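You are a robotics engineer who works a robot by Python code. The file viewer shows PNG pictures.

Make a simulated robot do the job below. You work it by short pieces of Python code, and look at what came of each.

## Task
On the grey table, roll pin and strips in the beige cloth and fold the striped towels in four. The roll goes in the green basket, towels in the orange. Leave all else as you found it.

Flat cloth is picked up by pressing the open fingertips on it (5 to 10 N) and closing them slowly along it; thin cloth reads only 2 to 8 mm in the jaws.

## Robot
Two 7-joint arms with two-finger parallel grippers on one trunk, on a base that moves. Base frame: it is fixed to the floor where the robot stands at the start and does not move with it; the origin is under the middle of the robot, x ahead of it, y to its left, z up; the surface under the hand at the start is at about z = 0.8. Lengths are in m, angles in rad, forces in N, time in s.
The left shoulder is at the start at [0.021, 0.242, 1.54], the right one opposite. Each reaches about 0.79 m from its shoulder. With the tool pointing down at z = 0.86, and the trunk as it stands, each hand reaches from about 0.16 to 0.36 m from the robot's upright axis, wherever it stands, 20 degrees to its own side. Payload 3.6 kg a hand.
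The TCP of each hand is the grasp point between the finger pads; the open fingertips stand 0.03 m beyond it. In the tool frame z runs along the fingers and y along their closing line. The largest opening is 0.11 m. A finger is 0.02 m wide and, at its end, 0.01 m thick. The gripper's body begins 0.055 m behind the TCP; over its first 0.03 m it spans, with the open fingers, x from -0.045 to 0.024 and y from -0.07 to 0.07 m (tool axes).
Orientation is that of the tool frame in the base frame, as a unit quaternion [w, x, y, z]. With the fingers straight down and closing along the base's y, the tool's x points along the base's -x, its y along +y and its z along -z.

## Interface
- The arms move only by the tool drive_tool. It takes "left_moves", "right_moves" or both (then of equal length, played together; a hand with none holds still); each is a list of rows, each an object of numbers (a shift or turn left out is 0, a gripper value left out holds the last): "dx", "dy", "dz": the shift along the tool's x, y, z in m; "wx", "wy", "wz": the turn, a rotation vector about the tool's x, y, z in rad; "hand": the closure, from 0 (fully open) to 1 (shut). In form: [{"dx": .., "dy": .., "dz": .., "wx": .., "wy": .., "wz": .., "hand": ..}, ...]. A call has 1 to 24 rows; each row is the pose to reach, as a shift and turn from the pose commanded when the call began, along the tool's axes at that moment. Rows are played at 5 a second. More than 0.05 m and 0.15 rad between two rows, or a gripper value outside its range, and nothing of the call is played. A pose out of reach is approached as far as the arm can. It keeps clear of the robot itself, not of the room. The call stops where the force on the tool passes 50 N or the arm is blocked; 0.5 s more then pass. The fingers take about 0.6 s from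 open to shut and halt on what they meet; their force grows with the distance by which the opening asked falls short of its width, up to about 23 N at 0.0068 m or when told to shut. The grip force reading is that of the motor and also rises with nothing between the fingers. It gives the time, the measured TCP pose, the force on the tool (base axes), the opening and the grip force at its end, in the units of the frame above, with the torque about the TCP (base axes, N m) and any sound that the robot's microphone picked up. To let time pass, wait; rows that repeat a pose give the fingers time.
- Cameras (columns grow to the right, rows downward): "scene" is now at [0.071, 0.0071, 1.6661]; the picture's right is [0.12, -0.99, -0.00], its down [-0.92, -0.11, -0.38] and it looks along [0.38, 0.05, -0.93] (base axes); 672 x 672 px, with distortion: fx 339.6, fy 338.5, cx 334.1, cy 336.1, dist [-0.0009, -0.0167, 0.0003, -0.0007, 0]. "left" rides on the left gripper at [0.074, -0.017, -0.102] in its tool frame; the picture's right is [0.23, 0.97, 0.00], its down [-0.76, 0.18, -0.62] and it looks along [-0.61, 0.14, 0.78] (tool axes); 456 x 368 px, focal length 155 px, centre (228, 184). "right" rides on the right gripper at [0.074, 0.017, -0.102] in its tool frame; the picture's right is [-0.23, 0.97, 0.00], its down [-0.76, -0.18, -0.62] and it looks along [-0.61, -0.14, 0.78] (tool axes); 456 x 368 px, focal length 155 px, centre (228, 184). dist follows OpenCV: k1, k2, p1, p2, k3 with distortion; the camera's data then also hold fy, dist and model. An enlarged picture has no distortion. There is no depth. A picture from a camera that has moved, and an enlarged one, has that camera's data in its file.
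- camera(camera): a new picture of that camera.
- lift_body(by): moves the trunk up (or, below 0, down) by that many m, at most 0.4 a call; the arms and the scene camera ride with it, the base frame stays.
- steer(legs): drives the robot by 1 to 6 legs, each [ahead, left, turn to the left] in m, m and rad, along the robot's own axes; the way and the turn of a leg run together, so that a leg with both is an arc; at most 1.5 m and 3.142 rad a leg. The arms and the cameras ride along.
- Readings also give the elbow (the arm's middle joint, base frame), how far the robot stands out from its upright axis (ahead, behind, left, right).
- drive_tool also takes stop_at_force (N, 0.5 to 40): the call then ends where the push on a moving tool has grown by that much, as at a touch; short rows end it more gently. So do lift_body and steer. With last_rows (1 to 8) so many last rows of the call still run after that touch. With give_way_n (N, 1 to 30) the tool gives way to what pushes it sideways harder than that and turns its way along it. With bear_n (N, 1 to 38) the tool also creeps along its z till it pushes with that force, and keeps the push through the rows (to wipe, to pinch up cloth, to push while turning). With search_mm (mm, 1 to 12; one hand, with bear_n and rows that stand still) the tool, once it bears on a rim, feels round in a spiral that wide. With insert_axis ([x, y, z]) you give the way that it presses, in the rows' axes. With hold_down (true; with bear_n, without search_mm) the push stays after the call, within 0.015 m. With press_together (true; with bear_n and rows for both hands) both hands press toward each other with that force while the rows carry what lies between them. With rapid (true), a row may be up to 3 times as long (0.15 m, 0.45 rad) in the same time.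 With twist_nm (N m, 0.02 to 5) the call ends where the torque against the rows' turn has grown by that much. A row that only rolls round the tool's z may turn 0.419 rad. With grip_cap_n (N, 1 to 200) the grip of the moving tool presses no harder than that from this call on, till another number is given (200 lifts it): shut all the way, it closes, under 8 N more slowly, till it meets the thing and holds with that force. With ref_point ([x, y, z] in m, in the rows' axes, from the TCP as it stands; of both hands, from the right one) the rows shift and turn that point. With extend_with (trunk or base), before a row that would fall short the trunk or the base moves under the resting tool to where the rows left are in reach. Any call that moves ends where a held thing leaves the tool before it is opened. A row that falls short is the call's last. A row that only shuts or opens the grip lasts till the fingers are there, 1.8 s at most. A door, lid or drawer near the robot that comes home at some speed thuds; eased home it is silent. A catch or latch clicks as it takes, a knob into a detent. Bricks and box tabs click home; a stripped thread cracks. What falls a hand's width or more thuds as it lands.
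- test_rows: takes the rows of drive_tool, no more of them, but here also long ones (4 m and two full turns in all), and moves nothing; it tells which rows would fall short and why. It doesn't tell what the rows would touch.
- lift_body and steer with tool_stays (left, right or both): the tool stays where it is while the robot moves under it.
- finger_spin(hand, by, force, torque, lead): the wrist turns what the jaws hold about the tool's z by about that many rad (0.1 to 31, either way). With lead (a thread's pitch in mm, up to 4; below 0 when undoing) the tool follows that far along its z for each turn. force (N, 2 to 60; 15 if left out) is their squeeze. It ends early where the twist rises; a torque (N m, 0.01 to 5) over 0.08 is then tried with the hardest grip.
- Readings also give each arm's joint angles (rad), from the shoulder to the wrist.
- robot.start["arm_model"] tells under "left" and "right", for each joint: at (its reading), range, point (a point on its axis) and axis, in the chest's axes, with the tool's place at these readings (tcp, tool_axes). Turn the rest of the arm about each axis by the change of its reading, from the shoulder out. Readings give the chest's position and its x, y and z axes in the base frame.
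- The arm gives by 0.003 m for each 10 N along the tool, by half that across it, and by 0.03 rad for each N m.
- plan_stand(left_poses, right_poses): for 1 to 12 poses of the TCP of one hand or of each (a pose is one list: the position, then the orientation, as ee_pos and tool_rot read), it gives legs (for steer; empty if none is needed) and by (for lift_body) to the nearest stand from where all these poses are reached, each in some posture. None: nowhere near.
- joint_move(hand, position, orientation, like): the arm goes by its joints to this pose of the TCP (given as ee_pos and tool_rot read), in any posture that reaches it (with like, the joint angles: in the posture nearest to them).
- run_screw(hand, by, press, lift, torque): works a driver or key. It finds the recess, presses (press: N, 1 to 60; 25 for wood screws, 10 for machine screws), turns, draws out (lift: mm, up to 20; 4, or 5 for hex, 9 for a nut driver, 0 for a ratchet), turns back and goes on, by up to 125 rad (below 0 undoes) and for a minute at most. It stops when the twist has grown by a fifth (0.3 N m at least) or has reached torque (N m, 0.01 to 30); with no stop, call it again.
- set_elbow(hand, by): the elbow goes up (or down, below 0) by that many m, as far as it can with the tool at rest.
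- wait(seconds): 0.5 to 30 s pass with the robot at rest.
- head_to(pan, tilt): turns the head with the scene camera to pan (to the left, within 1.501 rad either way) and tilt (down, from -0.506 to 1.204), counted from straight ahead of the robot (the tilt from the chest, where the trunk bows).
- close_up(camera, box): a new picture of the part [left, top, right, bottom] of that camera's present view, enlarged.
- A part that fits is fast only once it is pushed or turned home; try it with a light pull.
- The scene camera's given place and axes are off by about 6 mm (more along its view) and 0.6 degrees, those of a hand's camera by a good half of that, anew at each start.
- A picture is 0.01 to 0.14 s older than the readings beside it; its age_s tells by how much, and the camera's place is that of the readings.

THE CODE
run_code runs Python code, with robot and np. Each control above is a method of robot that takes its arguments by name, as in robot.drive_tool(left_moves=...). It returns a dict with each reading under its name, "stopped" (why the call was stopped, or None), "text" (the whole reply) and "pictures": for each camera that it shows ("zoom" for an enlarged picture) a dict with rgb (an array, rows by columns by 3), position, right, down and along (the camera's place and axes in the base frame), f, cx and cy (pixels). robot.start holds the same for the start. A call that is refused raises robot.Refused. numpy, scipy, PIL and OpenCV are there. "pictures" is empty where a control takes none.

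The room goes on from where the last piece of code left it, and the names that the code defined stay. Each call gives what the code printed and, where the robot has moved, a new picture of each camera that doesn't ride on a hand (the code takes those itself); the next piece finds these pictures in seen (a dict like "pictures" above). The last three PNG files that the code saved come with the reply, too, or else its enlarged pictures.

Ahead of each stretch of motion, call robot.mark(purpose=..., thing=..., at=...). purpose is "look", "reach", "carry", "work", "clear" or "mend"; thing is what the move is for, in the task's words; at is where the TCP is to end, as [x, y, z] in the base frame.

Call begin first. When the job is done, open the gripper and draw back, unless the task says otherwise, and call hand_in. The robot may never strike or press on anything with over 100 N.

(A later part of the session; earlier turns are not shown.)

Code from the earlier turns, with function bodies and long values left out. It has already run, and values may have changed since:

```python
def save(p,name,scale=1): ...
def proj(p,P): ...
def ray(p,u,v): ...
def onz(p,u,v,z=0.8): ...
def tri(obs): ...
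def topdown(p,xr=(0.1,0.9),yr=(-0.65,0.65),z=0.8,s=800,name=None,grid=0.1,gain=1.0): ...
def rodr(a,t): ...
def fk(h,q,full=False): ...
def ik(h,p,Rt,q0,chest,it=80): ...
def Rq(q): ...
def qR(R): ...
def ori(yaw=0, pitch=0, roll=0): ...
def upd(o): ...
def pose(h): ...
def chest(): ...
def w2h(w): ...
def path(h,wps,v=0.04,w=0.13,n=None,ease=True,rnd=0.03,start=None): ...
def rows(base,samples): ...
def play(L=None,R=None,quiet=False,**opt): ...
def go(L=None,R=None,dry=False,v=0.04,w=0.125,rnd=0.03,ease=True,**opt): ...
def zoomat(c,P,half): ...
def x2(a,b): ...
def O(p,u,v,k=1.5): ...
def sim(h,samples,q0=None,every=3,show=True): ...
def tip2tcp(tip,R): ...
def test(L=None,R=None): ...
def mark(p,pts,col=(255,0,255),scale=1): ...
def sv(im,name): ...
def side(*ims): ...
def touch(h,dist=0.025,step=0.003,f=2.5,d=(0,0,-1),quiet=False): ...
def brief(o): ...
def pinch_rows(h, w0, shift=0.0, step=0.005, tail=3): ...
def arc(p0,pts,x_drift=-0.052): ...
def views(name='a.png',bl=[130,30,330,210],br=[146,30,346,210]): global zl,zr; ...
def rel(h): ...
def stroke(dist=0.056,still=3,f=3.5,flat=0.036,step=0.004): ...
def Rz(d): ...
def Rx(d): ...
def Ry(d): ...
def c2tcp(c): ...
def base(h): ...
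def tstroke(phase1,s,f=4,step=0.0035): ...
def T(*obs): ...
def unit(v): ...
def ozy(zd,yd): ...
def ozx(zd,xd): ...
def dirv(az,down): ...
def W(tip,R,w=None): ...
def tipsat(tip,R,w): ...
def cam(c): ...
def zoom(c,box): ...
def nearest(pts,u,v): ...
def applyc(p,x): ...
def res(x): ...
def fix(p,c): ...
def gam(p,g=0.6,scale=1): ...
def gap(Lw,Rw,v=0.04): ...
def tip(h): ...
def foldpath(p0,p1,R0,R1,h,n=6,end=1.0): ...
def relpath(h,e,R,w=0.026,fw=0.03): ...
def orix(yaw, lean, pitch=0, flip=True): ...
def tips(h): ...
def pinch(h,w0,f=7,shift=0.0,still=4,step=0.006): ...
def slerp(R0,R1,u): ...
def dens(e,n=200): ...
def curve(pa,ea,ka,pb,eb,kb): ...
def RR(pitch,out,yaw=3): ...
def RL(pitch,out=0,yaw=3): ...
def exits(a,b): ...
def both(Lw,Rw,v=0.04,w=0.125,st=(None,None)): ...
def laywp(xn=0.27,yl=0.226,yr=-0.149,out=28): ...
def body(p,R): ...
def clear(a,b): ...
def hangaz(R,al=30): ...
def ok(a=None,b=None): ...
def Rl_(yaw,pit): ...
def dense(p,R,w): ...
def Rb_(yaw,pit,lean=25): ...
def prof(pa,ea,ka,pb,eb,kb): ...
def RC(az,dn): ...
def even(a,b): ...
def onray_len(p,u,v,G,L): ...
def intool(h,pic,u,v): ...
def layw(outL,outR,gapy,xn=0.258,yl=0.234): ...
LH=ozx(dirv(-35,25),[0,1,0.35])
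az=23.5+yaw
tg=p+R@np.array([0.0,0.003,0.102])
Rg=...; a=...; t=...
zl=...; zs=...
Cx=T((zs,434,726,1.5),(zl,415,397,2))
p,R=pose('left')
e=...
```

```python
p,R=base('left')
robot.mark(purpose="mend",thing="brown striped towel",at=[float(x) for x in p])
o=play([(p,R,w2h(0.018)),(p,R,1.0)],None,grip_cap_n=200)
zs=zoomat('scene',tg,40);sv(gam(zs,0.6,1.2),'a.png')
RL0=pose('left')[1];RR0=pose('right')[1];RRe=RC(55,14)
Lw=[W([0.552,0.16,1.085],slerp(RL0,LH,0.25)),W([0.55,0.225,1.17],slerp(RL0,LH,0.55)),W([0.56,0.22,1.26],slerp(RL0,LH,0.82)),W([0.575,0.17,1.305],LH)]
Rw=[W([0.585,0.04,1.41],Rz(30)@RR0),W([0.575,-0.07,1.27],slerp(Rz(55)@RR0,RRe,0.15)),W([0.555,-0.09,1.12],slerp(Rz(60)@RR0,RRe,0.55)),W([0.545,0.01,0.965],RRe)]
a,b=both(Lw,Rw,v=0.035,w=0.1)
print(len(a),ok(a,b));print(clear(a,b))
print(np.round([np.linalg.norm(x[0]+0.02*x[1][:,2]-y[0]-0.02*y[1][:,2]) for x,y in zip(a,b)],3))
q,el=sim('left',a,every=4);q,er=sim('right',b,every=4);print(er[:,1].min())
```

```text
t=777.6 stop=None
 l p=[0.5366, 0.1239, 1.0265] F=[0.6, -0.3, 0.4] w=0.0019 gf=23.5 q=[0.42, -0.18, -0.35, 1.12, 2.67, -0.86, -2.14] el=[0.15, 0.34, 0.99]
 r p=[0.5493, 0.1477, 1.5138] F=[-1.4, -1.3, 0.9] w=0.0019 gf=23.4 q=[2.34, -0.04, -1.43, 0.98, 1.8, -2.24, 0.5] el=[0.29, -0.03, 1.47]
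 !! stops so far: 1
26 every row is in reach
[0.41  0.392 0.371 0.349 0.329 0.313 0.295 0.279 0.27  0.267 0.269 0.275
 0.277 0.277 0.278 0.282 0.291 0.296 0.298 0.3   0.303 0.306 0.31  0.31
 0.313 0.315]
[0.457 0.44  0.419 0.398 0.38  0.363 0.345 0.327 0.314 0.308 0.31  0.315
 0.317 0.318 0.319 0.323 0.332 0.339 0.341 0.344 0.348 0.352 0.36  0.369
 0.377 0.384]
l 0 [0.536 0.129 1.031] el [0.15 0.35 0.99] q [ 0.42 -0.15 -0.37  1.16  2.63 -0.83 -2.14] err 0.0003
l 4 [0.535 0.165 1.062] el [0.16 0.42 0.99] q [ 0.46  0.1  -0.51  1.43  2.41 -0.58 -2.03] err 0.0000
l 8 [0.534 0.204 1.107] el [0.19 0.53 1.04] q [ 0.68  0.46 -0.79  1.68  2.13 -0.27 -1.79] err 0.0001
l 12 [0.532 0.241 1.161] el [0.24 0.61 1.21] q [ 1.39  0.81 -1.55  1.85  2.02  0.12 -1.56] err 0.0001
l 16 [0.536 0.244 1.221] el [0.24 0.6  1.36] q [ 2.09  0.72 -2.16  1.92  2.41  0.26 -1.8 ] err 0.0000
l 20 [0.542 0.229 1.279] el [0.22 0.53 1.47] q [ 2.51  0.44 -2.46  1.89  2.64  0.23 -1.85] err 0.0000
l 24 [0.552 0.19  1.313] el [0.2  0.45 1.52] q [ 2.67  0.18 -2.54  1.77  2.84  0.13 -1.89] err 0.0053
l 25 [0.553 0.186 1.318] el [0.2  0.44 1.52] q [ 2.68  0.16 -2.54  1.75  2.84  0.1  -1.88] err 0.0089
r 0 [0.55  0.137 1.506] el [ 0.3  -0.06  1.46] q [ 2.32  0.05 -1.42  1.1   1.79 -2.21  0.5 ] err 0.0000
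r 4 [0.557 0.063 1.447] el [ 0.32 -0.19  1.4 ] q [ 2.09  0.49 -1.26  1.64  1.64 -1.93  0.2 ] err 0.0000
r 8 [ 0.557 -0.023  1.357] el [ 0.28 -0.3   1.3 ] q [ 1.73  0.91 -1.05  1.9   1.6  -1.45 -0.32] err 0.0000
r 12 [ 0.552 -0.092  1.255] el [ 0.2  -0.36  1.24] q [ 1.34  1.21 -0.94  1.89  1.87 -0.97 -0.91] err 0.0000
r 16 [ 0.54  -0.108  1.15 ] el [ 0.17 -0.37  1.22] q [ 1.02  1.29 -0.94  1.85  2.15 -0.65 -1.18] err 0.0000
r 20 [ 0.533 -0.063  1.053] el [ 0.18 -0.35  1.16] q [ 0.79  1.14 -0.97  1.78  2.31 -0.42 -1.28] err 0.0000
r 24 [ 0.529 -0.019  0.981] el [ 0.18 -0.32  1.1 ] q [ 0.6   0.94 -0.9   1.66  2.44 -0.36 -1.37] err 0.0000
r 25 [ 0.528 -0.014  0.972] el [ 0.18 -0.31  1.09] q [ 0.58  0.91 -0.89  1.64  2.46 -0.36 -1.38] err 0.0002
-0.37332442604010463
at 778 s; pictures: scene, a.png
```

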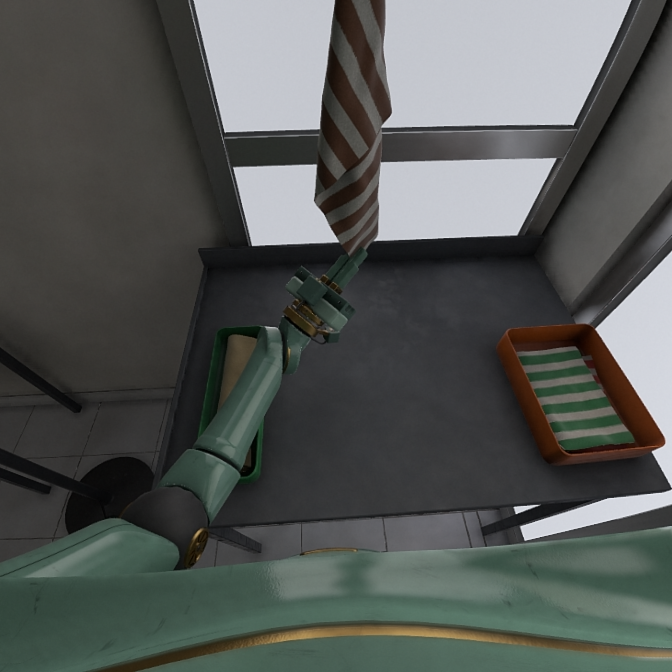

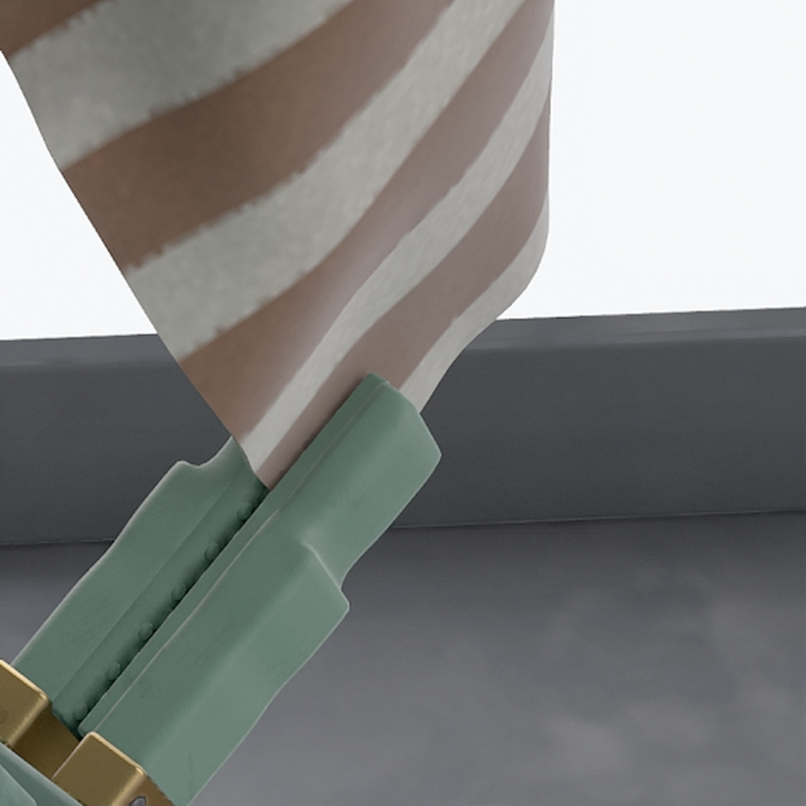

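```python
def Ro(az,dn,roll):
    R=RC(az,dn);return R@Rz(roll)
best=None
for sg in (1,-1): print(sg,np.round(Ro(-35,25,sg*110)[:,0],2),np.round(LH[:,0],2))
q,e=ik('left',tip2tcp([0.575,0.17,1.305],LH),LH,np.array([1.2,0.6,-1.0,1.8,1.5,-0.8,-0.5]),chest());print(np.round(q,2),e)
sg=1 if Ro(-35,25,110)[1,0]>0 else -1
for name,ws in dict(A=[(-58,-8,10),(-62,14,35),(-52,26,75)],B=[(-55,-5,0),(-58,20,20),(-50,30,60)],C=[(-60,-15,30),(-62,5,65),(-50,20,95)]).items():
    Lw=[W(P,Ro(a_,d_,sg*r_)) for P,(a_,d_,r_) in zip([[0.552,0.16,1.085],[0.55,0.21,1.17],[0.56,0.21,1.26]],ws)]+[W([0.575,0.17,1.305],LH)]
    a=path('left',Lw,0.035,0.1);print(name,len(a));q,el=sim('left',a,every=5)
```

```text
1 [0.66 0.69 0.31] [0.6  0.79 0.08]
-1 [-0.42 -0.85  0.31] [0.6  0.79 0.08]
[ 1.66  0.45 -1.15  1.77  1.32 -1.25 -0.62] 5.391724932649216e-05
A 24
l 0 [0.537 0.131 1.033] el [0.15 0.36 0.99] q [ 0.43 -0.12 -0.4   1.19  2.62 -0.79 -2.09] err 0.0000
l 5 [0.536 0.191 1.093] el [0.21 0.53 1.05] q [ 0.76  0.46 -0.88  1.59  2.32 -0.36 -1.53] err 0.0000
l 10 [0.536 0.231 1.17 ] el [0.25 0.6  1.2 ] q [ 1.37  0.75 -1.37  1.74  2.09 -0.36 -1.12] err 0.0000
l 15 [0.541 0.233 1.237] el [0.26 0.6  1.29] q [ 1.73  0.74 -1.54  1.77  1.83 -0.53 -0.96] err 0.0000
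l 20 [0.549 0.206 1.298] el [0.27 0.57 1.35] q [ 1.98  0.6  -1.62  1.78  1.47 -0.74 -0.66] err 0.0000
l 23 [0.553 0.186 1.318] el [0.28 0.54 1.37] q [ 2.04  0.51 -1.64  1.77  1.33 -0.86 -0.5 ] err 0.0000
B 26
l 0 [0.536 0.131 1.033] el [0.15 0.36 0.99] q [ 0.42 -0.12 -0.4   1.2   2.62 -0.77 -2.08] err 0.0000
l 5 [0.535 0.189 1.091] el [0.22 0.55 1.08] q [ 0.87  0.54 -1.07  1.66  2.37 -0.14 -1.4 ] err 0.0001
l 10 [0.535 0.23  1.173] el [0.26 0.6  1.31] q [ 1.86  0.72 -1.96  1.8   2.48 -0.07 -1.11] err 0.0000
l 15 [0.54  0.231 1.241] el [0.24 0.57 1.41] q [ 2.26  0.59 -2.2   1.78  2.41 -0.18 -1.1 ] err 0.0000
l 20 [0.547 0.211 1.293] el [0.22 0.5  1.49] q [ 2.55  0.35 -2.43  1.76  2.23 -0.08 -1.1 ] err 0.0000
l 25 [0.553 0.186 1.318] el [0.23 0.49 1.48] q [ 2.51  0.34 -2.26  1.77  1.15 -0.34 -0.18] err 0.0003
C 25
l 0 [0.537 0.129 1.031] el [0.15 0.35 0.99] q [ 0.43 -0.14 -0.37  1.15  2.64 -0.84 -2.14] err 0.0002
l 5 [0.537 0.178 1.071] el [0.18 0.44 1.  ] q [ 0.53  0.17 -0.53  1.41  2.4  -0.71 -2.01] err 0.0000
l 10 [0.537 0.214 1.132] el [0.21 0.53 1.06] q [ 0.76  0.47 -0.72  1.64  2.1  -0.59 -1.81] err 0.0000
l 15 [0.538 0.235 1.2  ] el [0.24 0.58 1.15] q [ 1.1   0.66 -0.92  1.78  1.72 -0.64 -1.46] err 0.0000
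l 20 [0.544 0.223 1.278] el [0.28 0.57 1.23] q [ 1.44  0.62 -1.04  1.83  1.44 -0.98 -1.08] err 0.0000
l 24 [0.553 0.186 1.318] el [0.31 0.52 1.27] q [ 1.63  0.44 -1.12  1.77  1.32 -1.28 -0.63] err 0.0000
at 778 s; pictures: none, as the robot has not moved
```

```python
ws=[(-60,-15,28),(-62,5,62),(-50,20,92)]
Lw=[W(P,Ro(a_,d_,sg*r_)) for P,(a_,d_,r_) in zip([[0.552,0.16,1.085],[0.55,0.215,1.17],[0.56,0.215,1.26]],ws)]+[W([0.575,0.17,1.31],LH)]
a,b=both(Lw,Rw,v=0.035,w=0.1)
t=ok(a,b);print(len(a),t,clear(a,b).min());d_=np.array([np.linalg.norm(x[0]+0.02*x[1][:,2]-y[0]-0.02*y[1][:,2]) for x,y in zip(a,b)]);print(d_.round(3))
if 'every row' in t and d_.max()<0.462:
    robot.mark(purpose="mend",thing="brown striped towel",at=[float(x) for x in a[-1][0]])
    o=play(a,b)
    ps=cam('scene');pr=cam('right');sv(gam(pr,0.7,2),'a.png')
```

```text
26 every row is in reach 0.261
[0.457 0.44  0.419 0.398 0.38  0.363 0.346 0.327 0.313 0.306 0.306 0.307
 0.307 0.308 0.31  0.315 0.323 0.328 0.33  0.334 0.342 0.351 0.36  0.37
 0.381 0.389]
t=784.0 stop=None
 l p=[0.553, 0.1853, 1.3236] F=[0.2, -0.2, 0.2] w=0.0019 gf=22.8 q=[1.54, 0.38, -0.96, 1.76, 1.31, -1.42, -0.66] el=[0.31, 0.51, 1.25]
 r p=[0.5294, -0.0127, 0.9722] F=[-2.2, -2.4, 0.8] w=0.0019 gf=22.9 q=[0.57, 0.9, -0.88, 1.64, 2.45, -0.36, -1.37] el=[0.18, -0.31, 1.09]
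 !! stops so far: 1
at 784 s; pictures: scene, a.png
```

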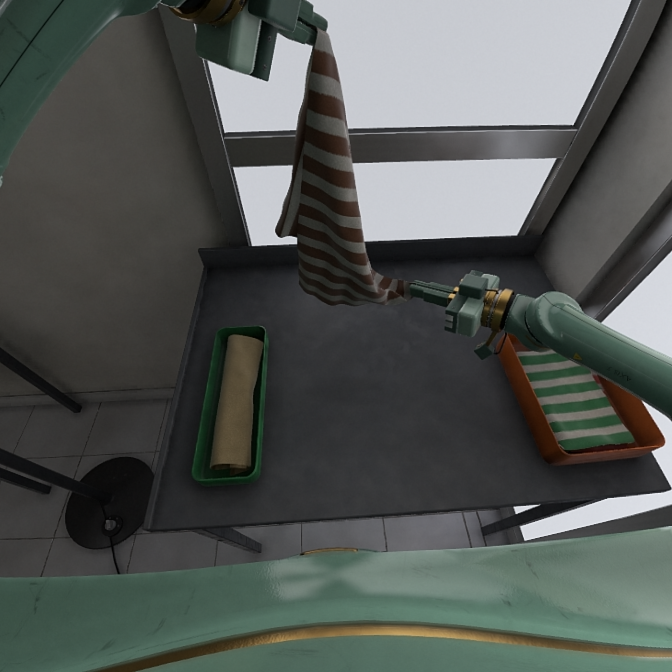

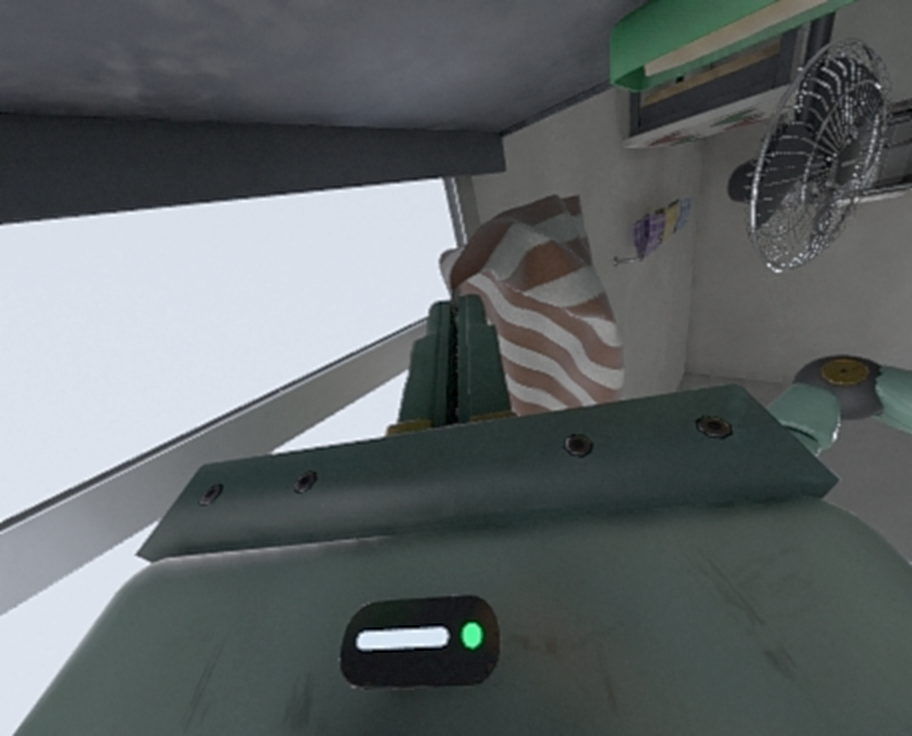

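```python
p,R=base('right')
robot.mark(purpose="mend",thing="brown striped towel",at=[float(x) for x in p])
o=play(None,[(p,R,w2h(0.035))]);upd(robot.wait(seconds=3))
Pc=np.array([0.56,0.16,0.93])
zs=zoomat('scene',Pc,75);zr=zoomat('right',Pc,75)
sv(gam(zs,0.6,1.5),'a.png');sv(gam(zr,0.55,2),'b.png')
```

```text
t=785.1 stop=None
 l p=[0.5529, 0.1852, 1.3236] F=[0.3, -0.4, 0.1] w=0.0019 gf=23.2 q=[1.53, 0.38, -0.96, 1.76, 1.31, -1.42, -0.66] el=[0.31, 0.51, 1.25]
 r p=[0.5294, -0.0131, 0.9724] F=[-2.0, -2.7, 0.1] w=0.0348 gf=0.0 q=[0.57, 0.9, -0.88, 1.64, 2.44, -0.36, -1.37] el=[0.18, -0.31, 1.09]
 !! stops so far: 1
at 789 s; pictures: scene, a.png, b.png
```

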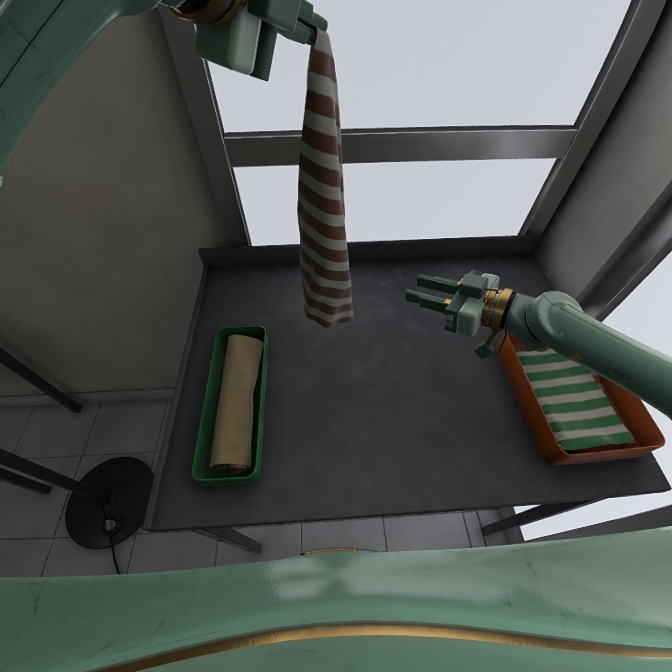

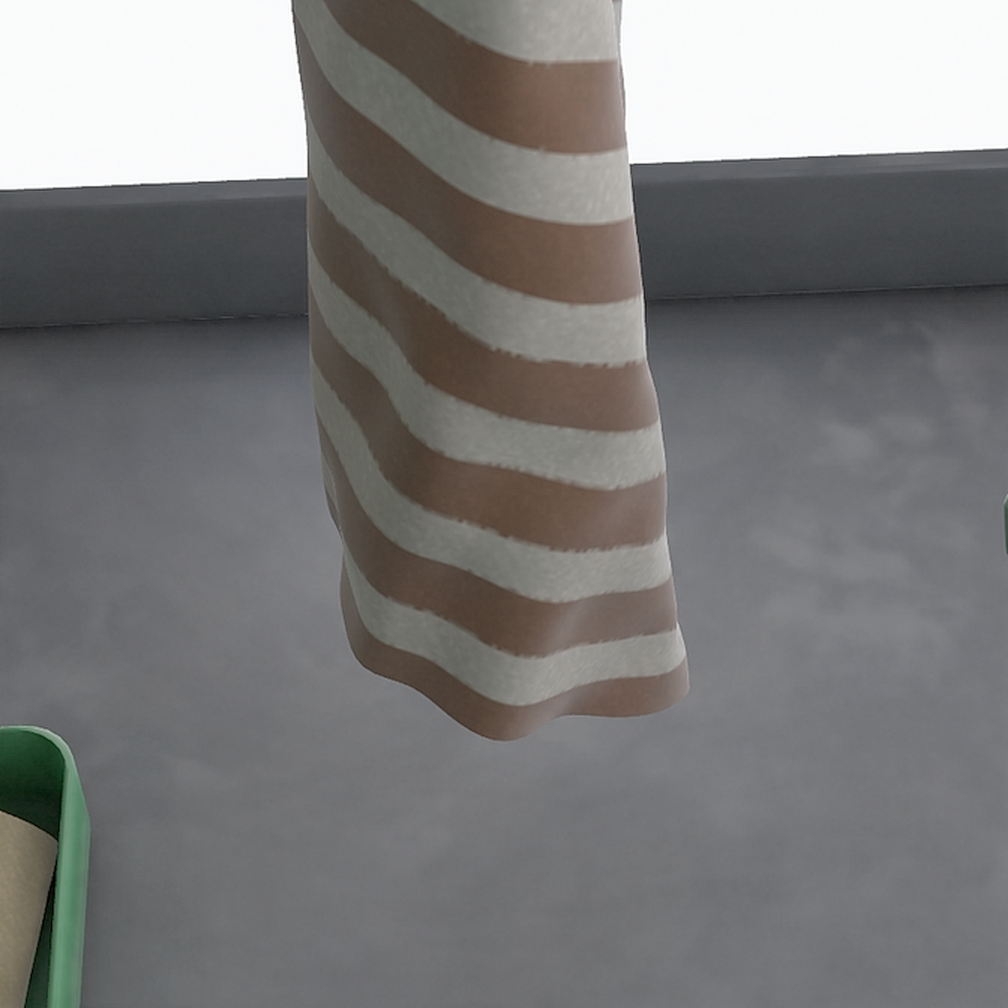

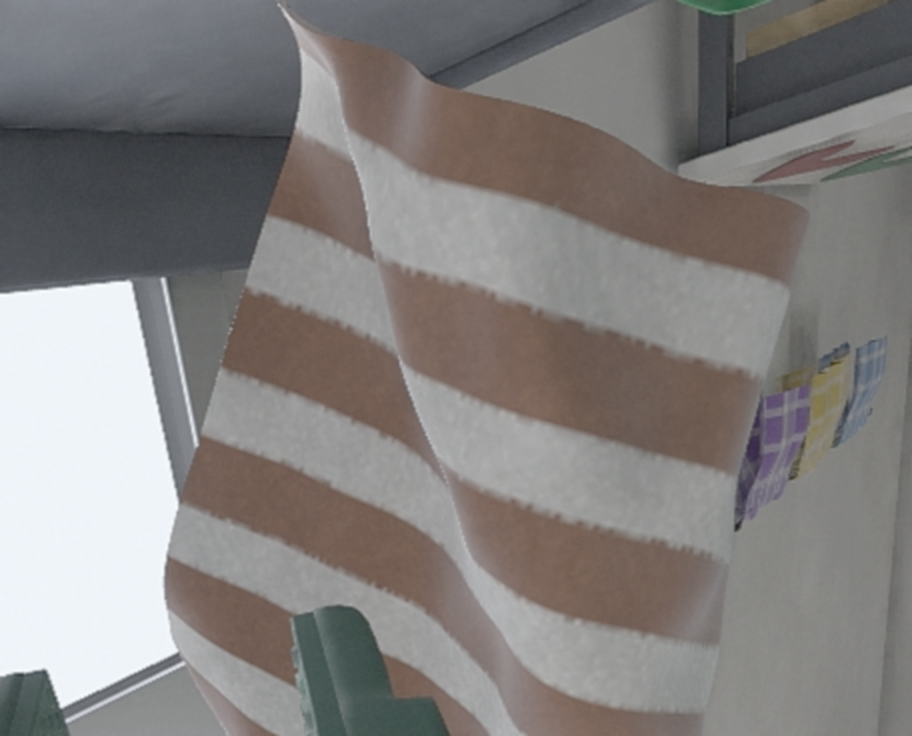

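```python
zs=zoom('scene',[255,20,410,345]);zr=zoom('right',[190,40,350,215]);pl=cam('left')
sv(gam(zs,0.6,1.5),'a.png');sv(gam(zr,0.6,2),'b.png');sv(gam(pl,0.7,2),'c.png');print(zs['rgb'].shape,zr['rgb'].shape)
```

```text
(672, 672, 3) (368, 456, 3)
at 789 s; pictures: a.png, b.png, c.png
```

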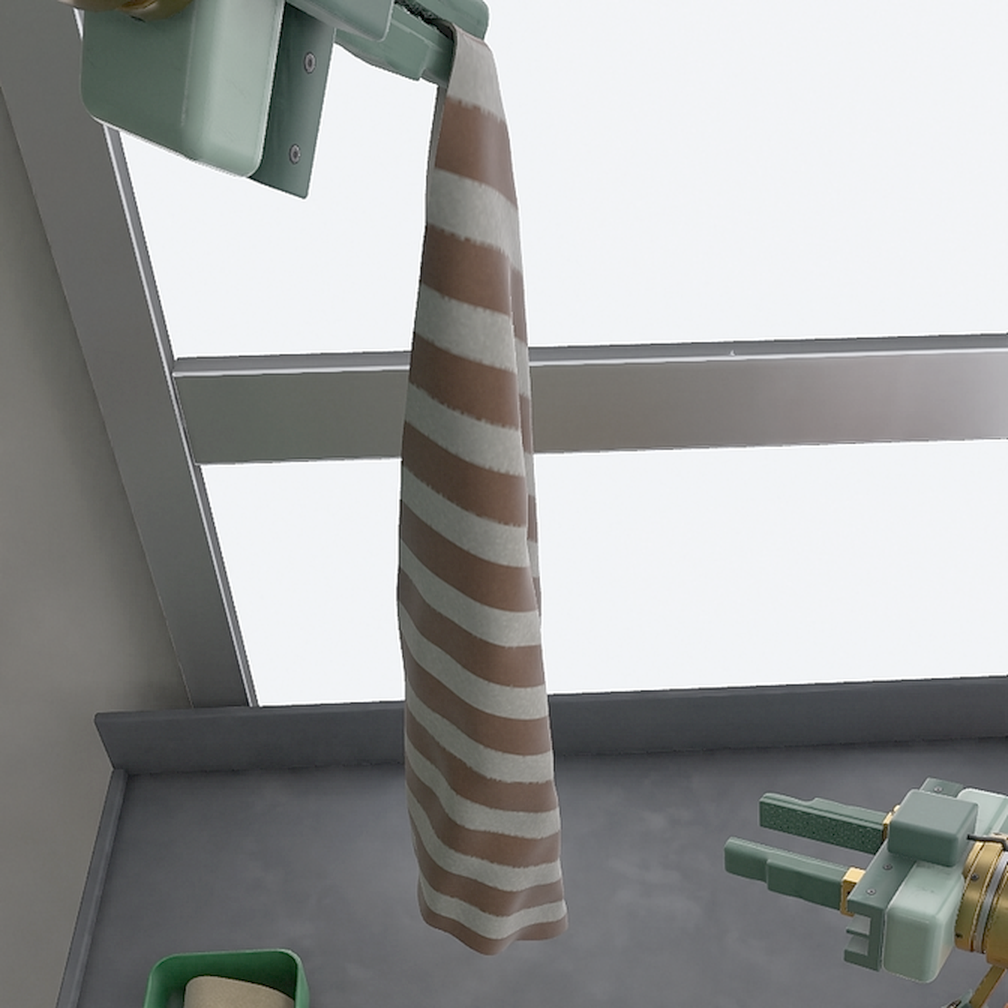

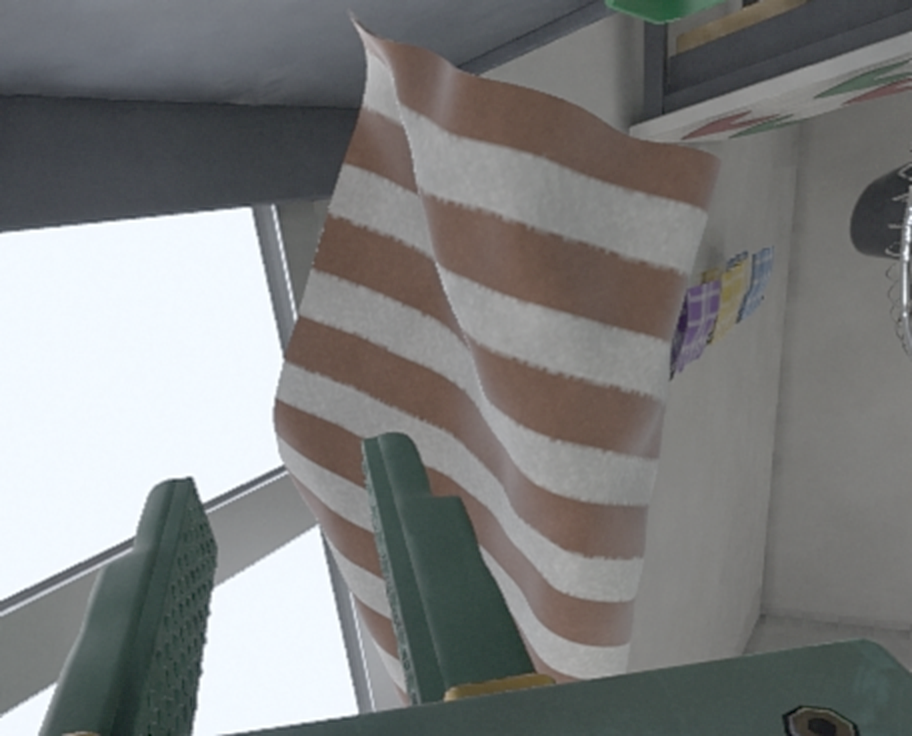

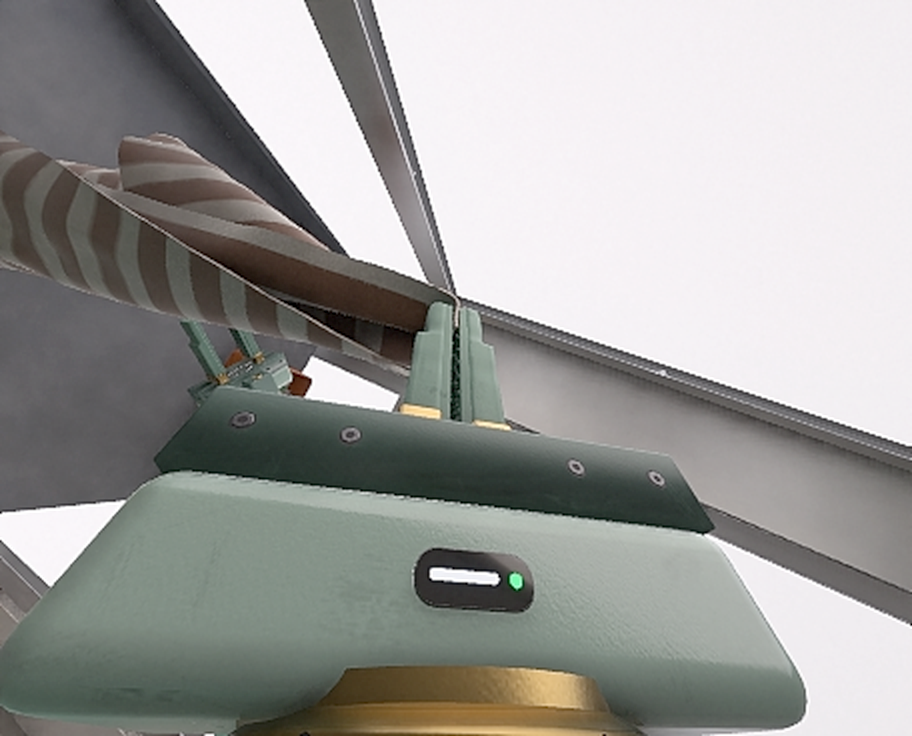

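```python
zl=zoom('left',[0,40,130,145]);sv(gam(zl,0.55,2.5),'a.png')
zl2=zoom('left',[100,100,240,213]);sv(gam(zl2,0.55,2.5),'b.png')
```

```text
at 789 s; pictures: a.png, b.png
```

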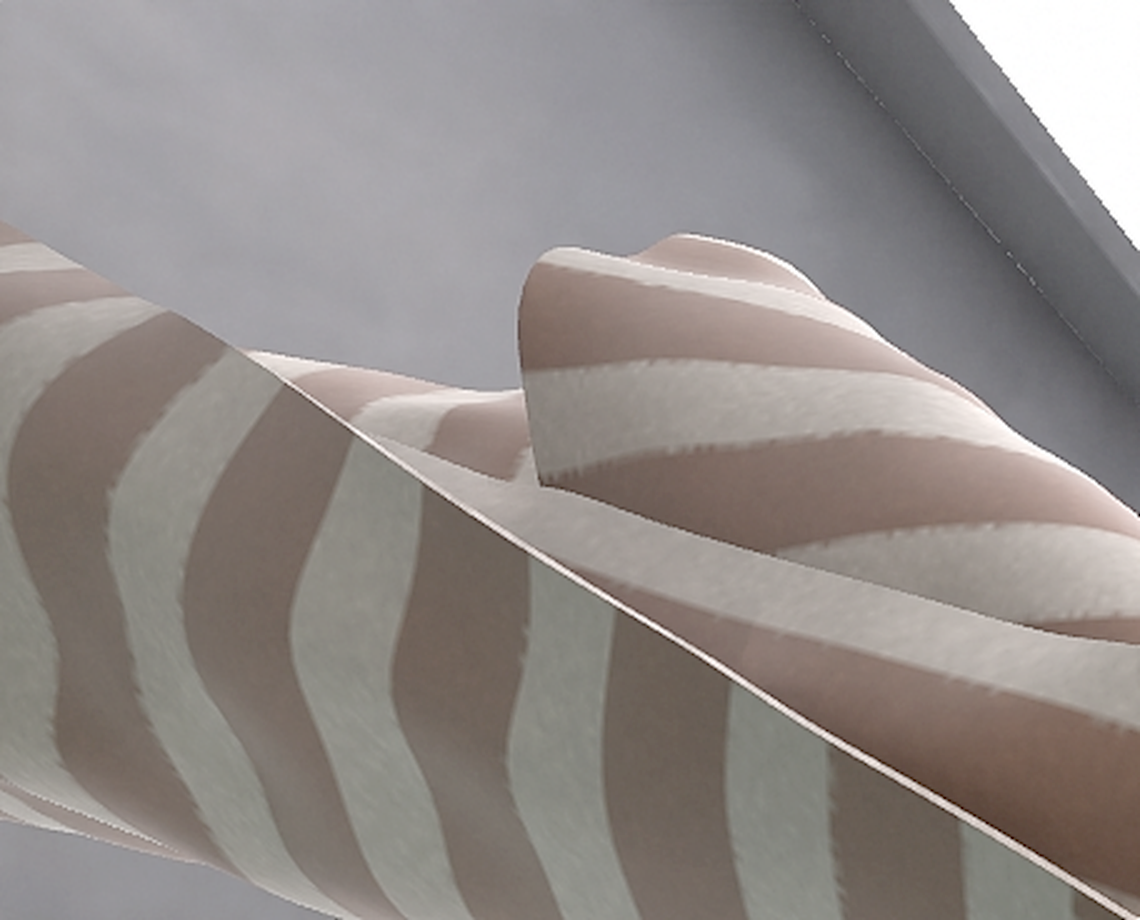

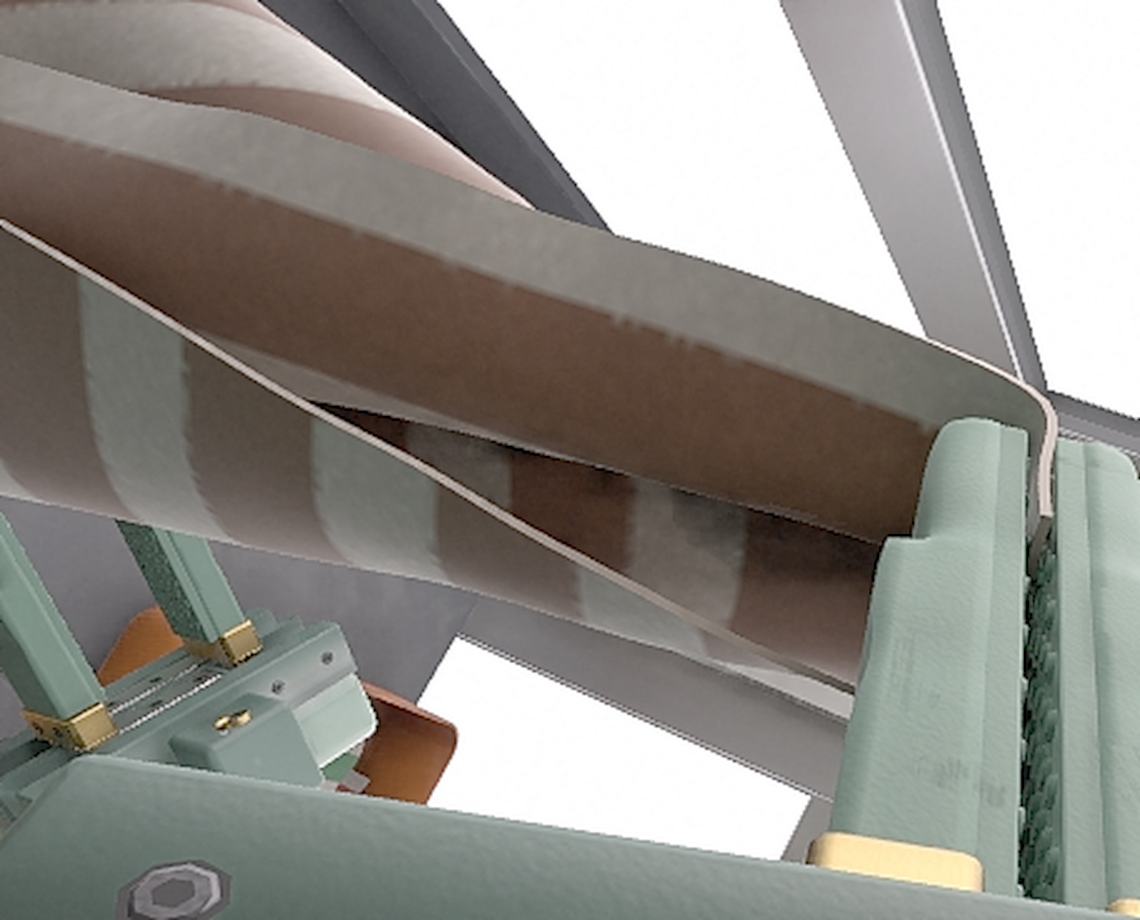

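```python
p,R=pose('left');Gx=p+R@np.array([-0.01,0,0.003])
pts={4:(1075,880),5:(962,818),6:(830,745),7:(730,683),8:(613,612),9:(530,553),10:(422,485),11:(355,435),12:(283,385),13:(228,347),14:(168,310),15:(140,293),16:(85,267),17:(40,243)}
E_=[]
for k,(u,v) in pts.items():
    L=0.011+(k-1)*0.01725-0.02-0.005
    X=onray_len(zl,u/2.5,v/2.5,Gx,L)[1];E_.append(X);print(k,np.round(X,3))
sv(mark(zs,E_,scale=1.3),'a.png')
# second points on the same stripe borders, seen in the scene picture
print(Gx)
```

```text
4 [0.536 0.236 1.272]
5 [0.535 0.244 1.272]
6 [0.534 0.252 1.273]
7 [0.533 0.258 1.275]
8 [0.538 0.248 1.244]
9 [0.543 0.24  1.216]
10 [0.546 0.238 1.195]
11 [0.55  0.235 1.175]
12 [0.553 0.234 1.156]
13 [0.556 0.231 1.137]
14 [0.559 0.23  1.119]
15 [0.561 0.226 1.1  ]
16 [0.563 0.225 1.082]
17 [0.565 0.223 1.064]
[0.5491 0.1757 1.3215]
at 789 s; pictures: a.png
```

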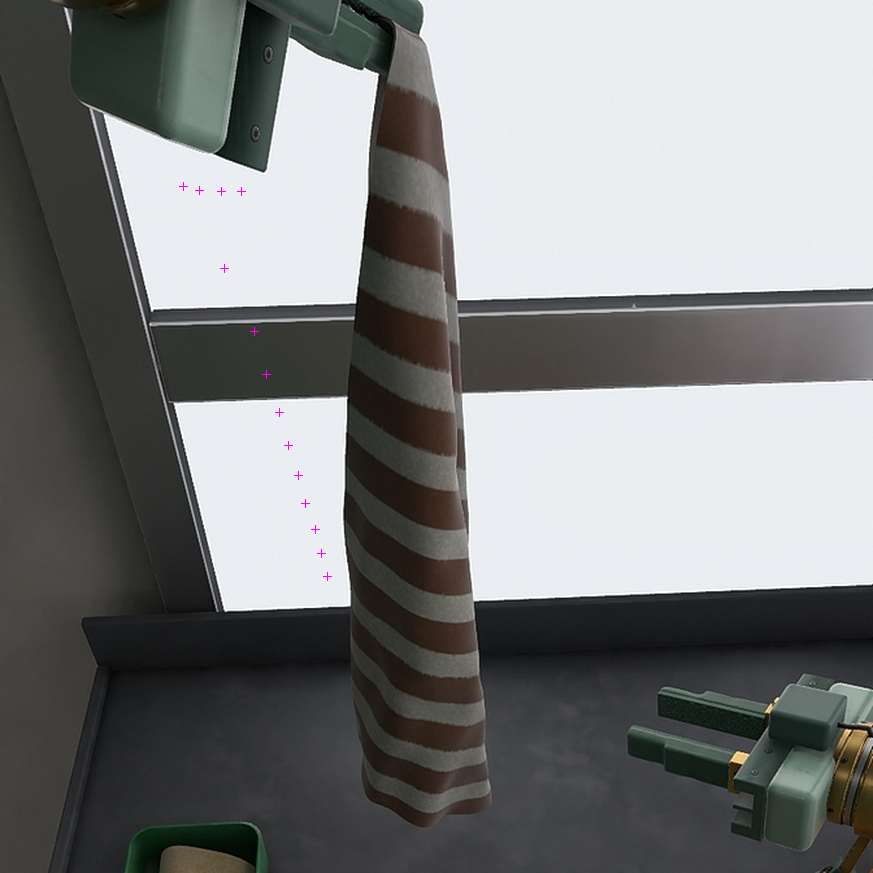

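```python
ims=[]
for off in (2,4):
    E_=[]
    for k,(u,v) in pts.items():
        L=0.011+(k+off-1)*0.01725-0.02-0.003
        X=onray_len(zl,u/2.5,v/2.5,Gx,L)[1];E_.append(X)
    print(off,np.round(E_,3).tolist())
    ims.append(mark(zs,E_,scale=1.2)[:,200:550])
sv(side(*ims),'a.png')
```

```text
2 [[0.536, 0.236, 1.272], [0.541, 0.225, 1.245], [0.543, 0.222, 1.223], [0.546, 0.22, 1.203], [0.548, 0.22, 1.185], [0.552, 0.219, 1.167], [0.554, 0.221, 1.15], [0.557, 0.22, 1.132], [0.56, 0.22, 1.114], [0.563, 0.218, 1.096], [0.565, 0.218, 1.079], [0.568, 0.215, 1.061], [0.57, 0.214, 1.044], [0.572, 0.213, 1.026]]
4 [[0.549, 0.19, 1.214], [0.551, 0.192, 1.197], [0.552, 0.196, 1.18], [0.554, 0.198, 1.163], [0.556, 0.201, 1.146], [0.558, 0.202, 1.129], [0.56, 0.206, 1.112], [0.564, 0.206, 1.094], [0.566, 0.207, 1.077], [0.569, 0.207, 1.06], [0.572, 0.207, 1.043], [0.574, 0.204, 1.025], [0.576, 0.204, 1.008], [0.577, 0.203, 0.991]]
at 789 s; pictures: a.png
```

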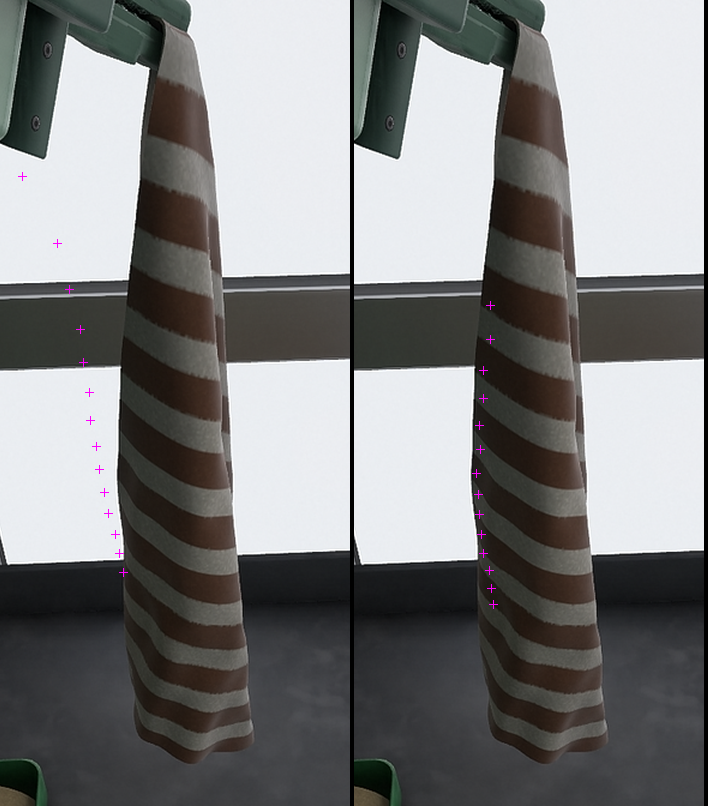

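```python
ed=unit(E_[-1]-E_[-5])
def onplane(pic,u,v,P,n):
    r_=ray(pic,u,v);d=r_[1] if isinstance(r_,tuple) else r_
    return pic['position']+d*((P-pic['position'])@n)/(d@n)
for i,uvs in [(9,[(228,347),(170,410),(120,470),(105,530)]),(10,[(168,310),(75,360),(25,410),(8,470)]),(11,[(140,293),(60,305),(0,328)]),(12,[(85,267),(0,275)])]:
    Q=np.array([onplane(zl,u/2.5,v/2.5,E_[i],ed) for u,v in uvs]);d=Q[1]-Q[0];print(np.round(Q,3).tolist(),'az',np.degrees(np.arctan2(d[1],d[0])).round())
print('short edge from scene/right')
zs3=zoomat('scene',np.array([0.56,0.16,0.93]),75)
c=curve(zs3,[(689,690),(640,716),(560,716),(505,741),(450,715),(400,682),(355,660)],1.5,zr,np.array([(352,12),(375,37),(440,55),(480,78),(560,98),(640,140),(718,157)]),2)
print(onray_len(zr,352/2,12/2,Gx,0.478),onray_len(zr,275/2,410/2,Gx,0.37))
```

```text
[[0.569, 0.207, 1.06], [0.558, 0.206, 1.059], [0.549, 0.204, 1.058], [0.541, 0.201, 1.057]] az -175.0
[[0.572, 0.207, 1.043], [0.559, 0.208, 1.041], [0.551, 0.208, 1.04], [0.543, 0.205, 1.04]] az 173.0
[[0.574, 0.204, 1.025], [0.567, 0.207, 1.024], [0.56, 0.209, 1.023]] az 156.0
[[0.576, 0.204, 1.008], [0.568, 0.208, 1.007]] az 154.0
short edge from scene/right
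[0.526 0.105 0.888] 0.0 83
[0.505 0.121 0.903] 0.0 140
[0.5   0.144 0.908] 0.0 162
[0.485 0.159 0.917] 0.0 198
[0.5   0.174 0.91 ] 0.0001 175
[0.523 0.189 0.895] 0.0 139
[0.542 0.204 0.881] 0.0 113
[array([ 0.4694, -0.0637,  0.9155]), array([0.5859, 0.1422, 0.8461])] [array([0.6483, 0.1332, 0.9676]), array([0.6655, 0.1534, 0.971 ])]
at 789 s; pictures: 1473_zoom.png
```

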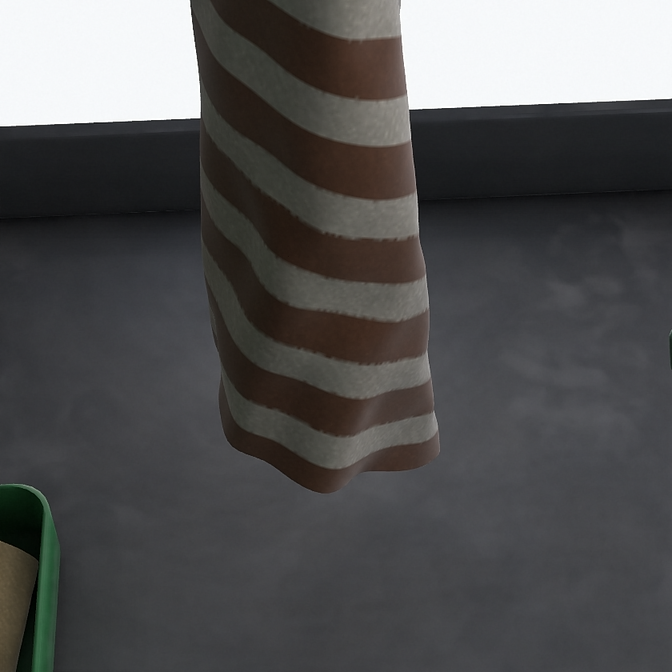

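```python
G0=tip('left');C0=np.array([0.582,0.2,0.935])
for yaw,G,azr in [(-78,[0.45,0.13,1.335],95),(-85,[0.44,0.125,1.335],90)]:
    G=np.array(G);R3=Rz(yaw)@LH;Cn=G+Rz(yaw)@(C0-G0)
    Rg=RC(azr,10);tg=Cn+0.025*Rg[:,2]-0.011*Rg[:,0]
    a,b=both([W(G,R3)],[W(tg-0.11*Rg[:,2],Rg)],w=0.085)
    t=ok(a,b);print(yaw,len(a),np.round(tg,3),t[:300],clear(a,b).min())
    q,el=sim('left',a,every=20);q,er=sim('right',b,every=20)
    b2=path('right',[W(tg,Rg)],0.02,0.1,start=b[-1]);print(ok(a+[a[-1]]*len(b2),b+b2)[:200]);q,er=sim('right',b2,q0=q,every=20)
```

```text
-78 19 [0.479 0.156 0.966] every row is in reach 0.3
l 0 [0.55  0.184 1.324] el [0.31 0.51 1.25] q [ 1.53  0.38 -0.95  1.76  1.35 -1.39 -0.72] err 0.0000
l 18 [0.461 0.155 1.348] el [0.33 0.45 1.27] q [ 1.58  0.17 -0.78  1.14  2.79 -1.96 -1.89] err 0.0002
r 0 [ 0.528 -0.012  0.973] el [ 0.18 -0.31  1.09] q [ 0.57  0.9  -0.86  1.63  2.46 -0.4  -1.37] err 0.0001
r 18 [0.491 0.019 0.99 ] el [ 0.24 -0.26  1.09] q [ 0.79  0.72 -0.9   1.25  2.84 -1.43 -1.28] err 0.0001
every row is in reach
r 0 [0.49  0.032 0.988] el [ 0.24 -0.26  1.09] q [ 0.79  0.7  -0.91  1.26  2.81 -1.39 -1.29] err 0.0002
r 6 [0.481 0.127 0.971] el [ 0.26 -0.21  1.06] q [ 0.79  0.53 -0.97  1.27  2.64 -1.18 -1.31] err 0.0001
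-85 21 [0.471 0.147 0.966] every row is in reach 0.301
l 0 [0.55  0.184 1.324] el [0.31 0.51 1.25] q [ 1.53  0.38 -0.95  1.76  1.35 -1.39 -0.72] err 0.0000
l 20 [0.454 0.149 1.348] el [0.33 0.41 1.26] q [ 1.55  0.04 -0.62  1.03  2.84 -2.24 -1.76] err 0.0001
r 0 [ 0.528 -0.012  0.973] el [ 0.18 -0.31  1.09] q [ 0.57  0.9  -0.86  1.63  2.46 -0.39 -1.37] err 0.0001
r 20 [0.471 0.01  0.99 ] el [ 0.21 -0.29  1.09] q [ 0.69  0.82 -0.87  1.43  2.8  -1.24 -1.33] err 0.0000
every row is in reach
r 0 [0.471 0.022 0.988] el [ 0.22 -0.29  1.09] q [ 0.69  0.8  -0.88  1.43  2.77 -1.21 -1.33] err 0.0002
r 6 [0.471 0.118 0.971] el [ 0.24 -0.23  1.06] q [ 0.73  0.61 -0.97  1.42  2.59 -1.01 -1.33] err 0.0001
at 789 s; pictures: scene
```

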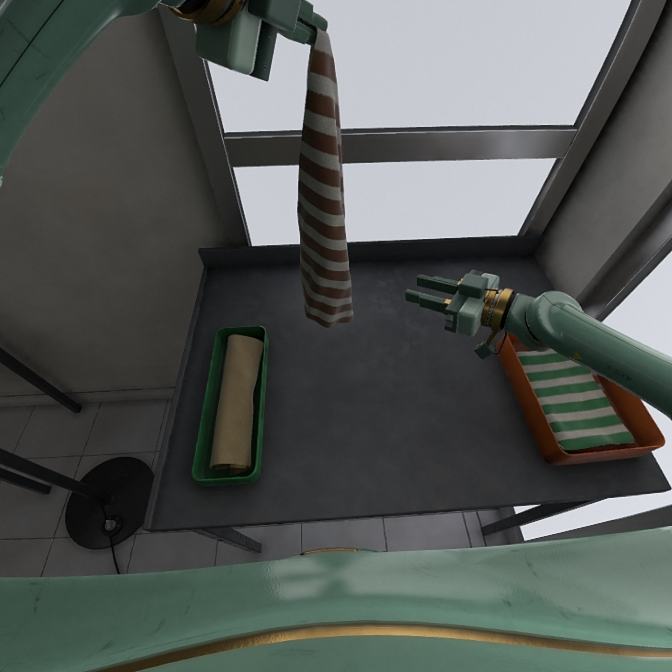

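```python
yaw=-85;G=np.array([0.44,0.125,1.335]);R3=Rz(yaw)@LH;Cn=G+Rz(yaw)@(C0-G0)
Rg=RC(88,10);tg=Cn+0.025*Rg[:,2]-0.011*Rg[:,0]
a,b=both([W(G,R3)],[W(tg-0.125*Rg[:,2],Rg)],w=0.08)
t=ok(a,b);print(len(a),t)
if 'every row' in t:
    robot.mark(purpose="mend",thing="brown striped towel",at=[float(x) for x in a[-1][0]])
    o=play(a,b);upd(robot.wait(seconds=3))
    zs=zoomat('scene',Cn,80);zr=zoomat('right',Cn,90)
    sv(gam(zs,0.6,1.5),'a.png');sv(gam(zr,0.55,2),'b.png')
```

```text
22 every row is in reach
t=793.8 stop=None
 l p=[0.4543, 0.1491, 1.3472] F=[0.3, -0.2, 0.1] w=0.0019 gf=23.0 q=[1.56, 0.05, -0.65, 1.03, 2.86, -2.23, -1.78] el=[0.33, 0.41, 1.26]
 r p=[0.4663, -0.0047, 0.992] F=[-1.7, -2.6, -0.9] w=0.0348 gf=0.0 q=[0.52, 0.76, -0.59, 1.47, 2.64, -1.33, -1.18] el=[0.19, -0.28, 1.06]
 !! stops so far: 1
at 797 s; pictures: scene, a.png, b.png
```

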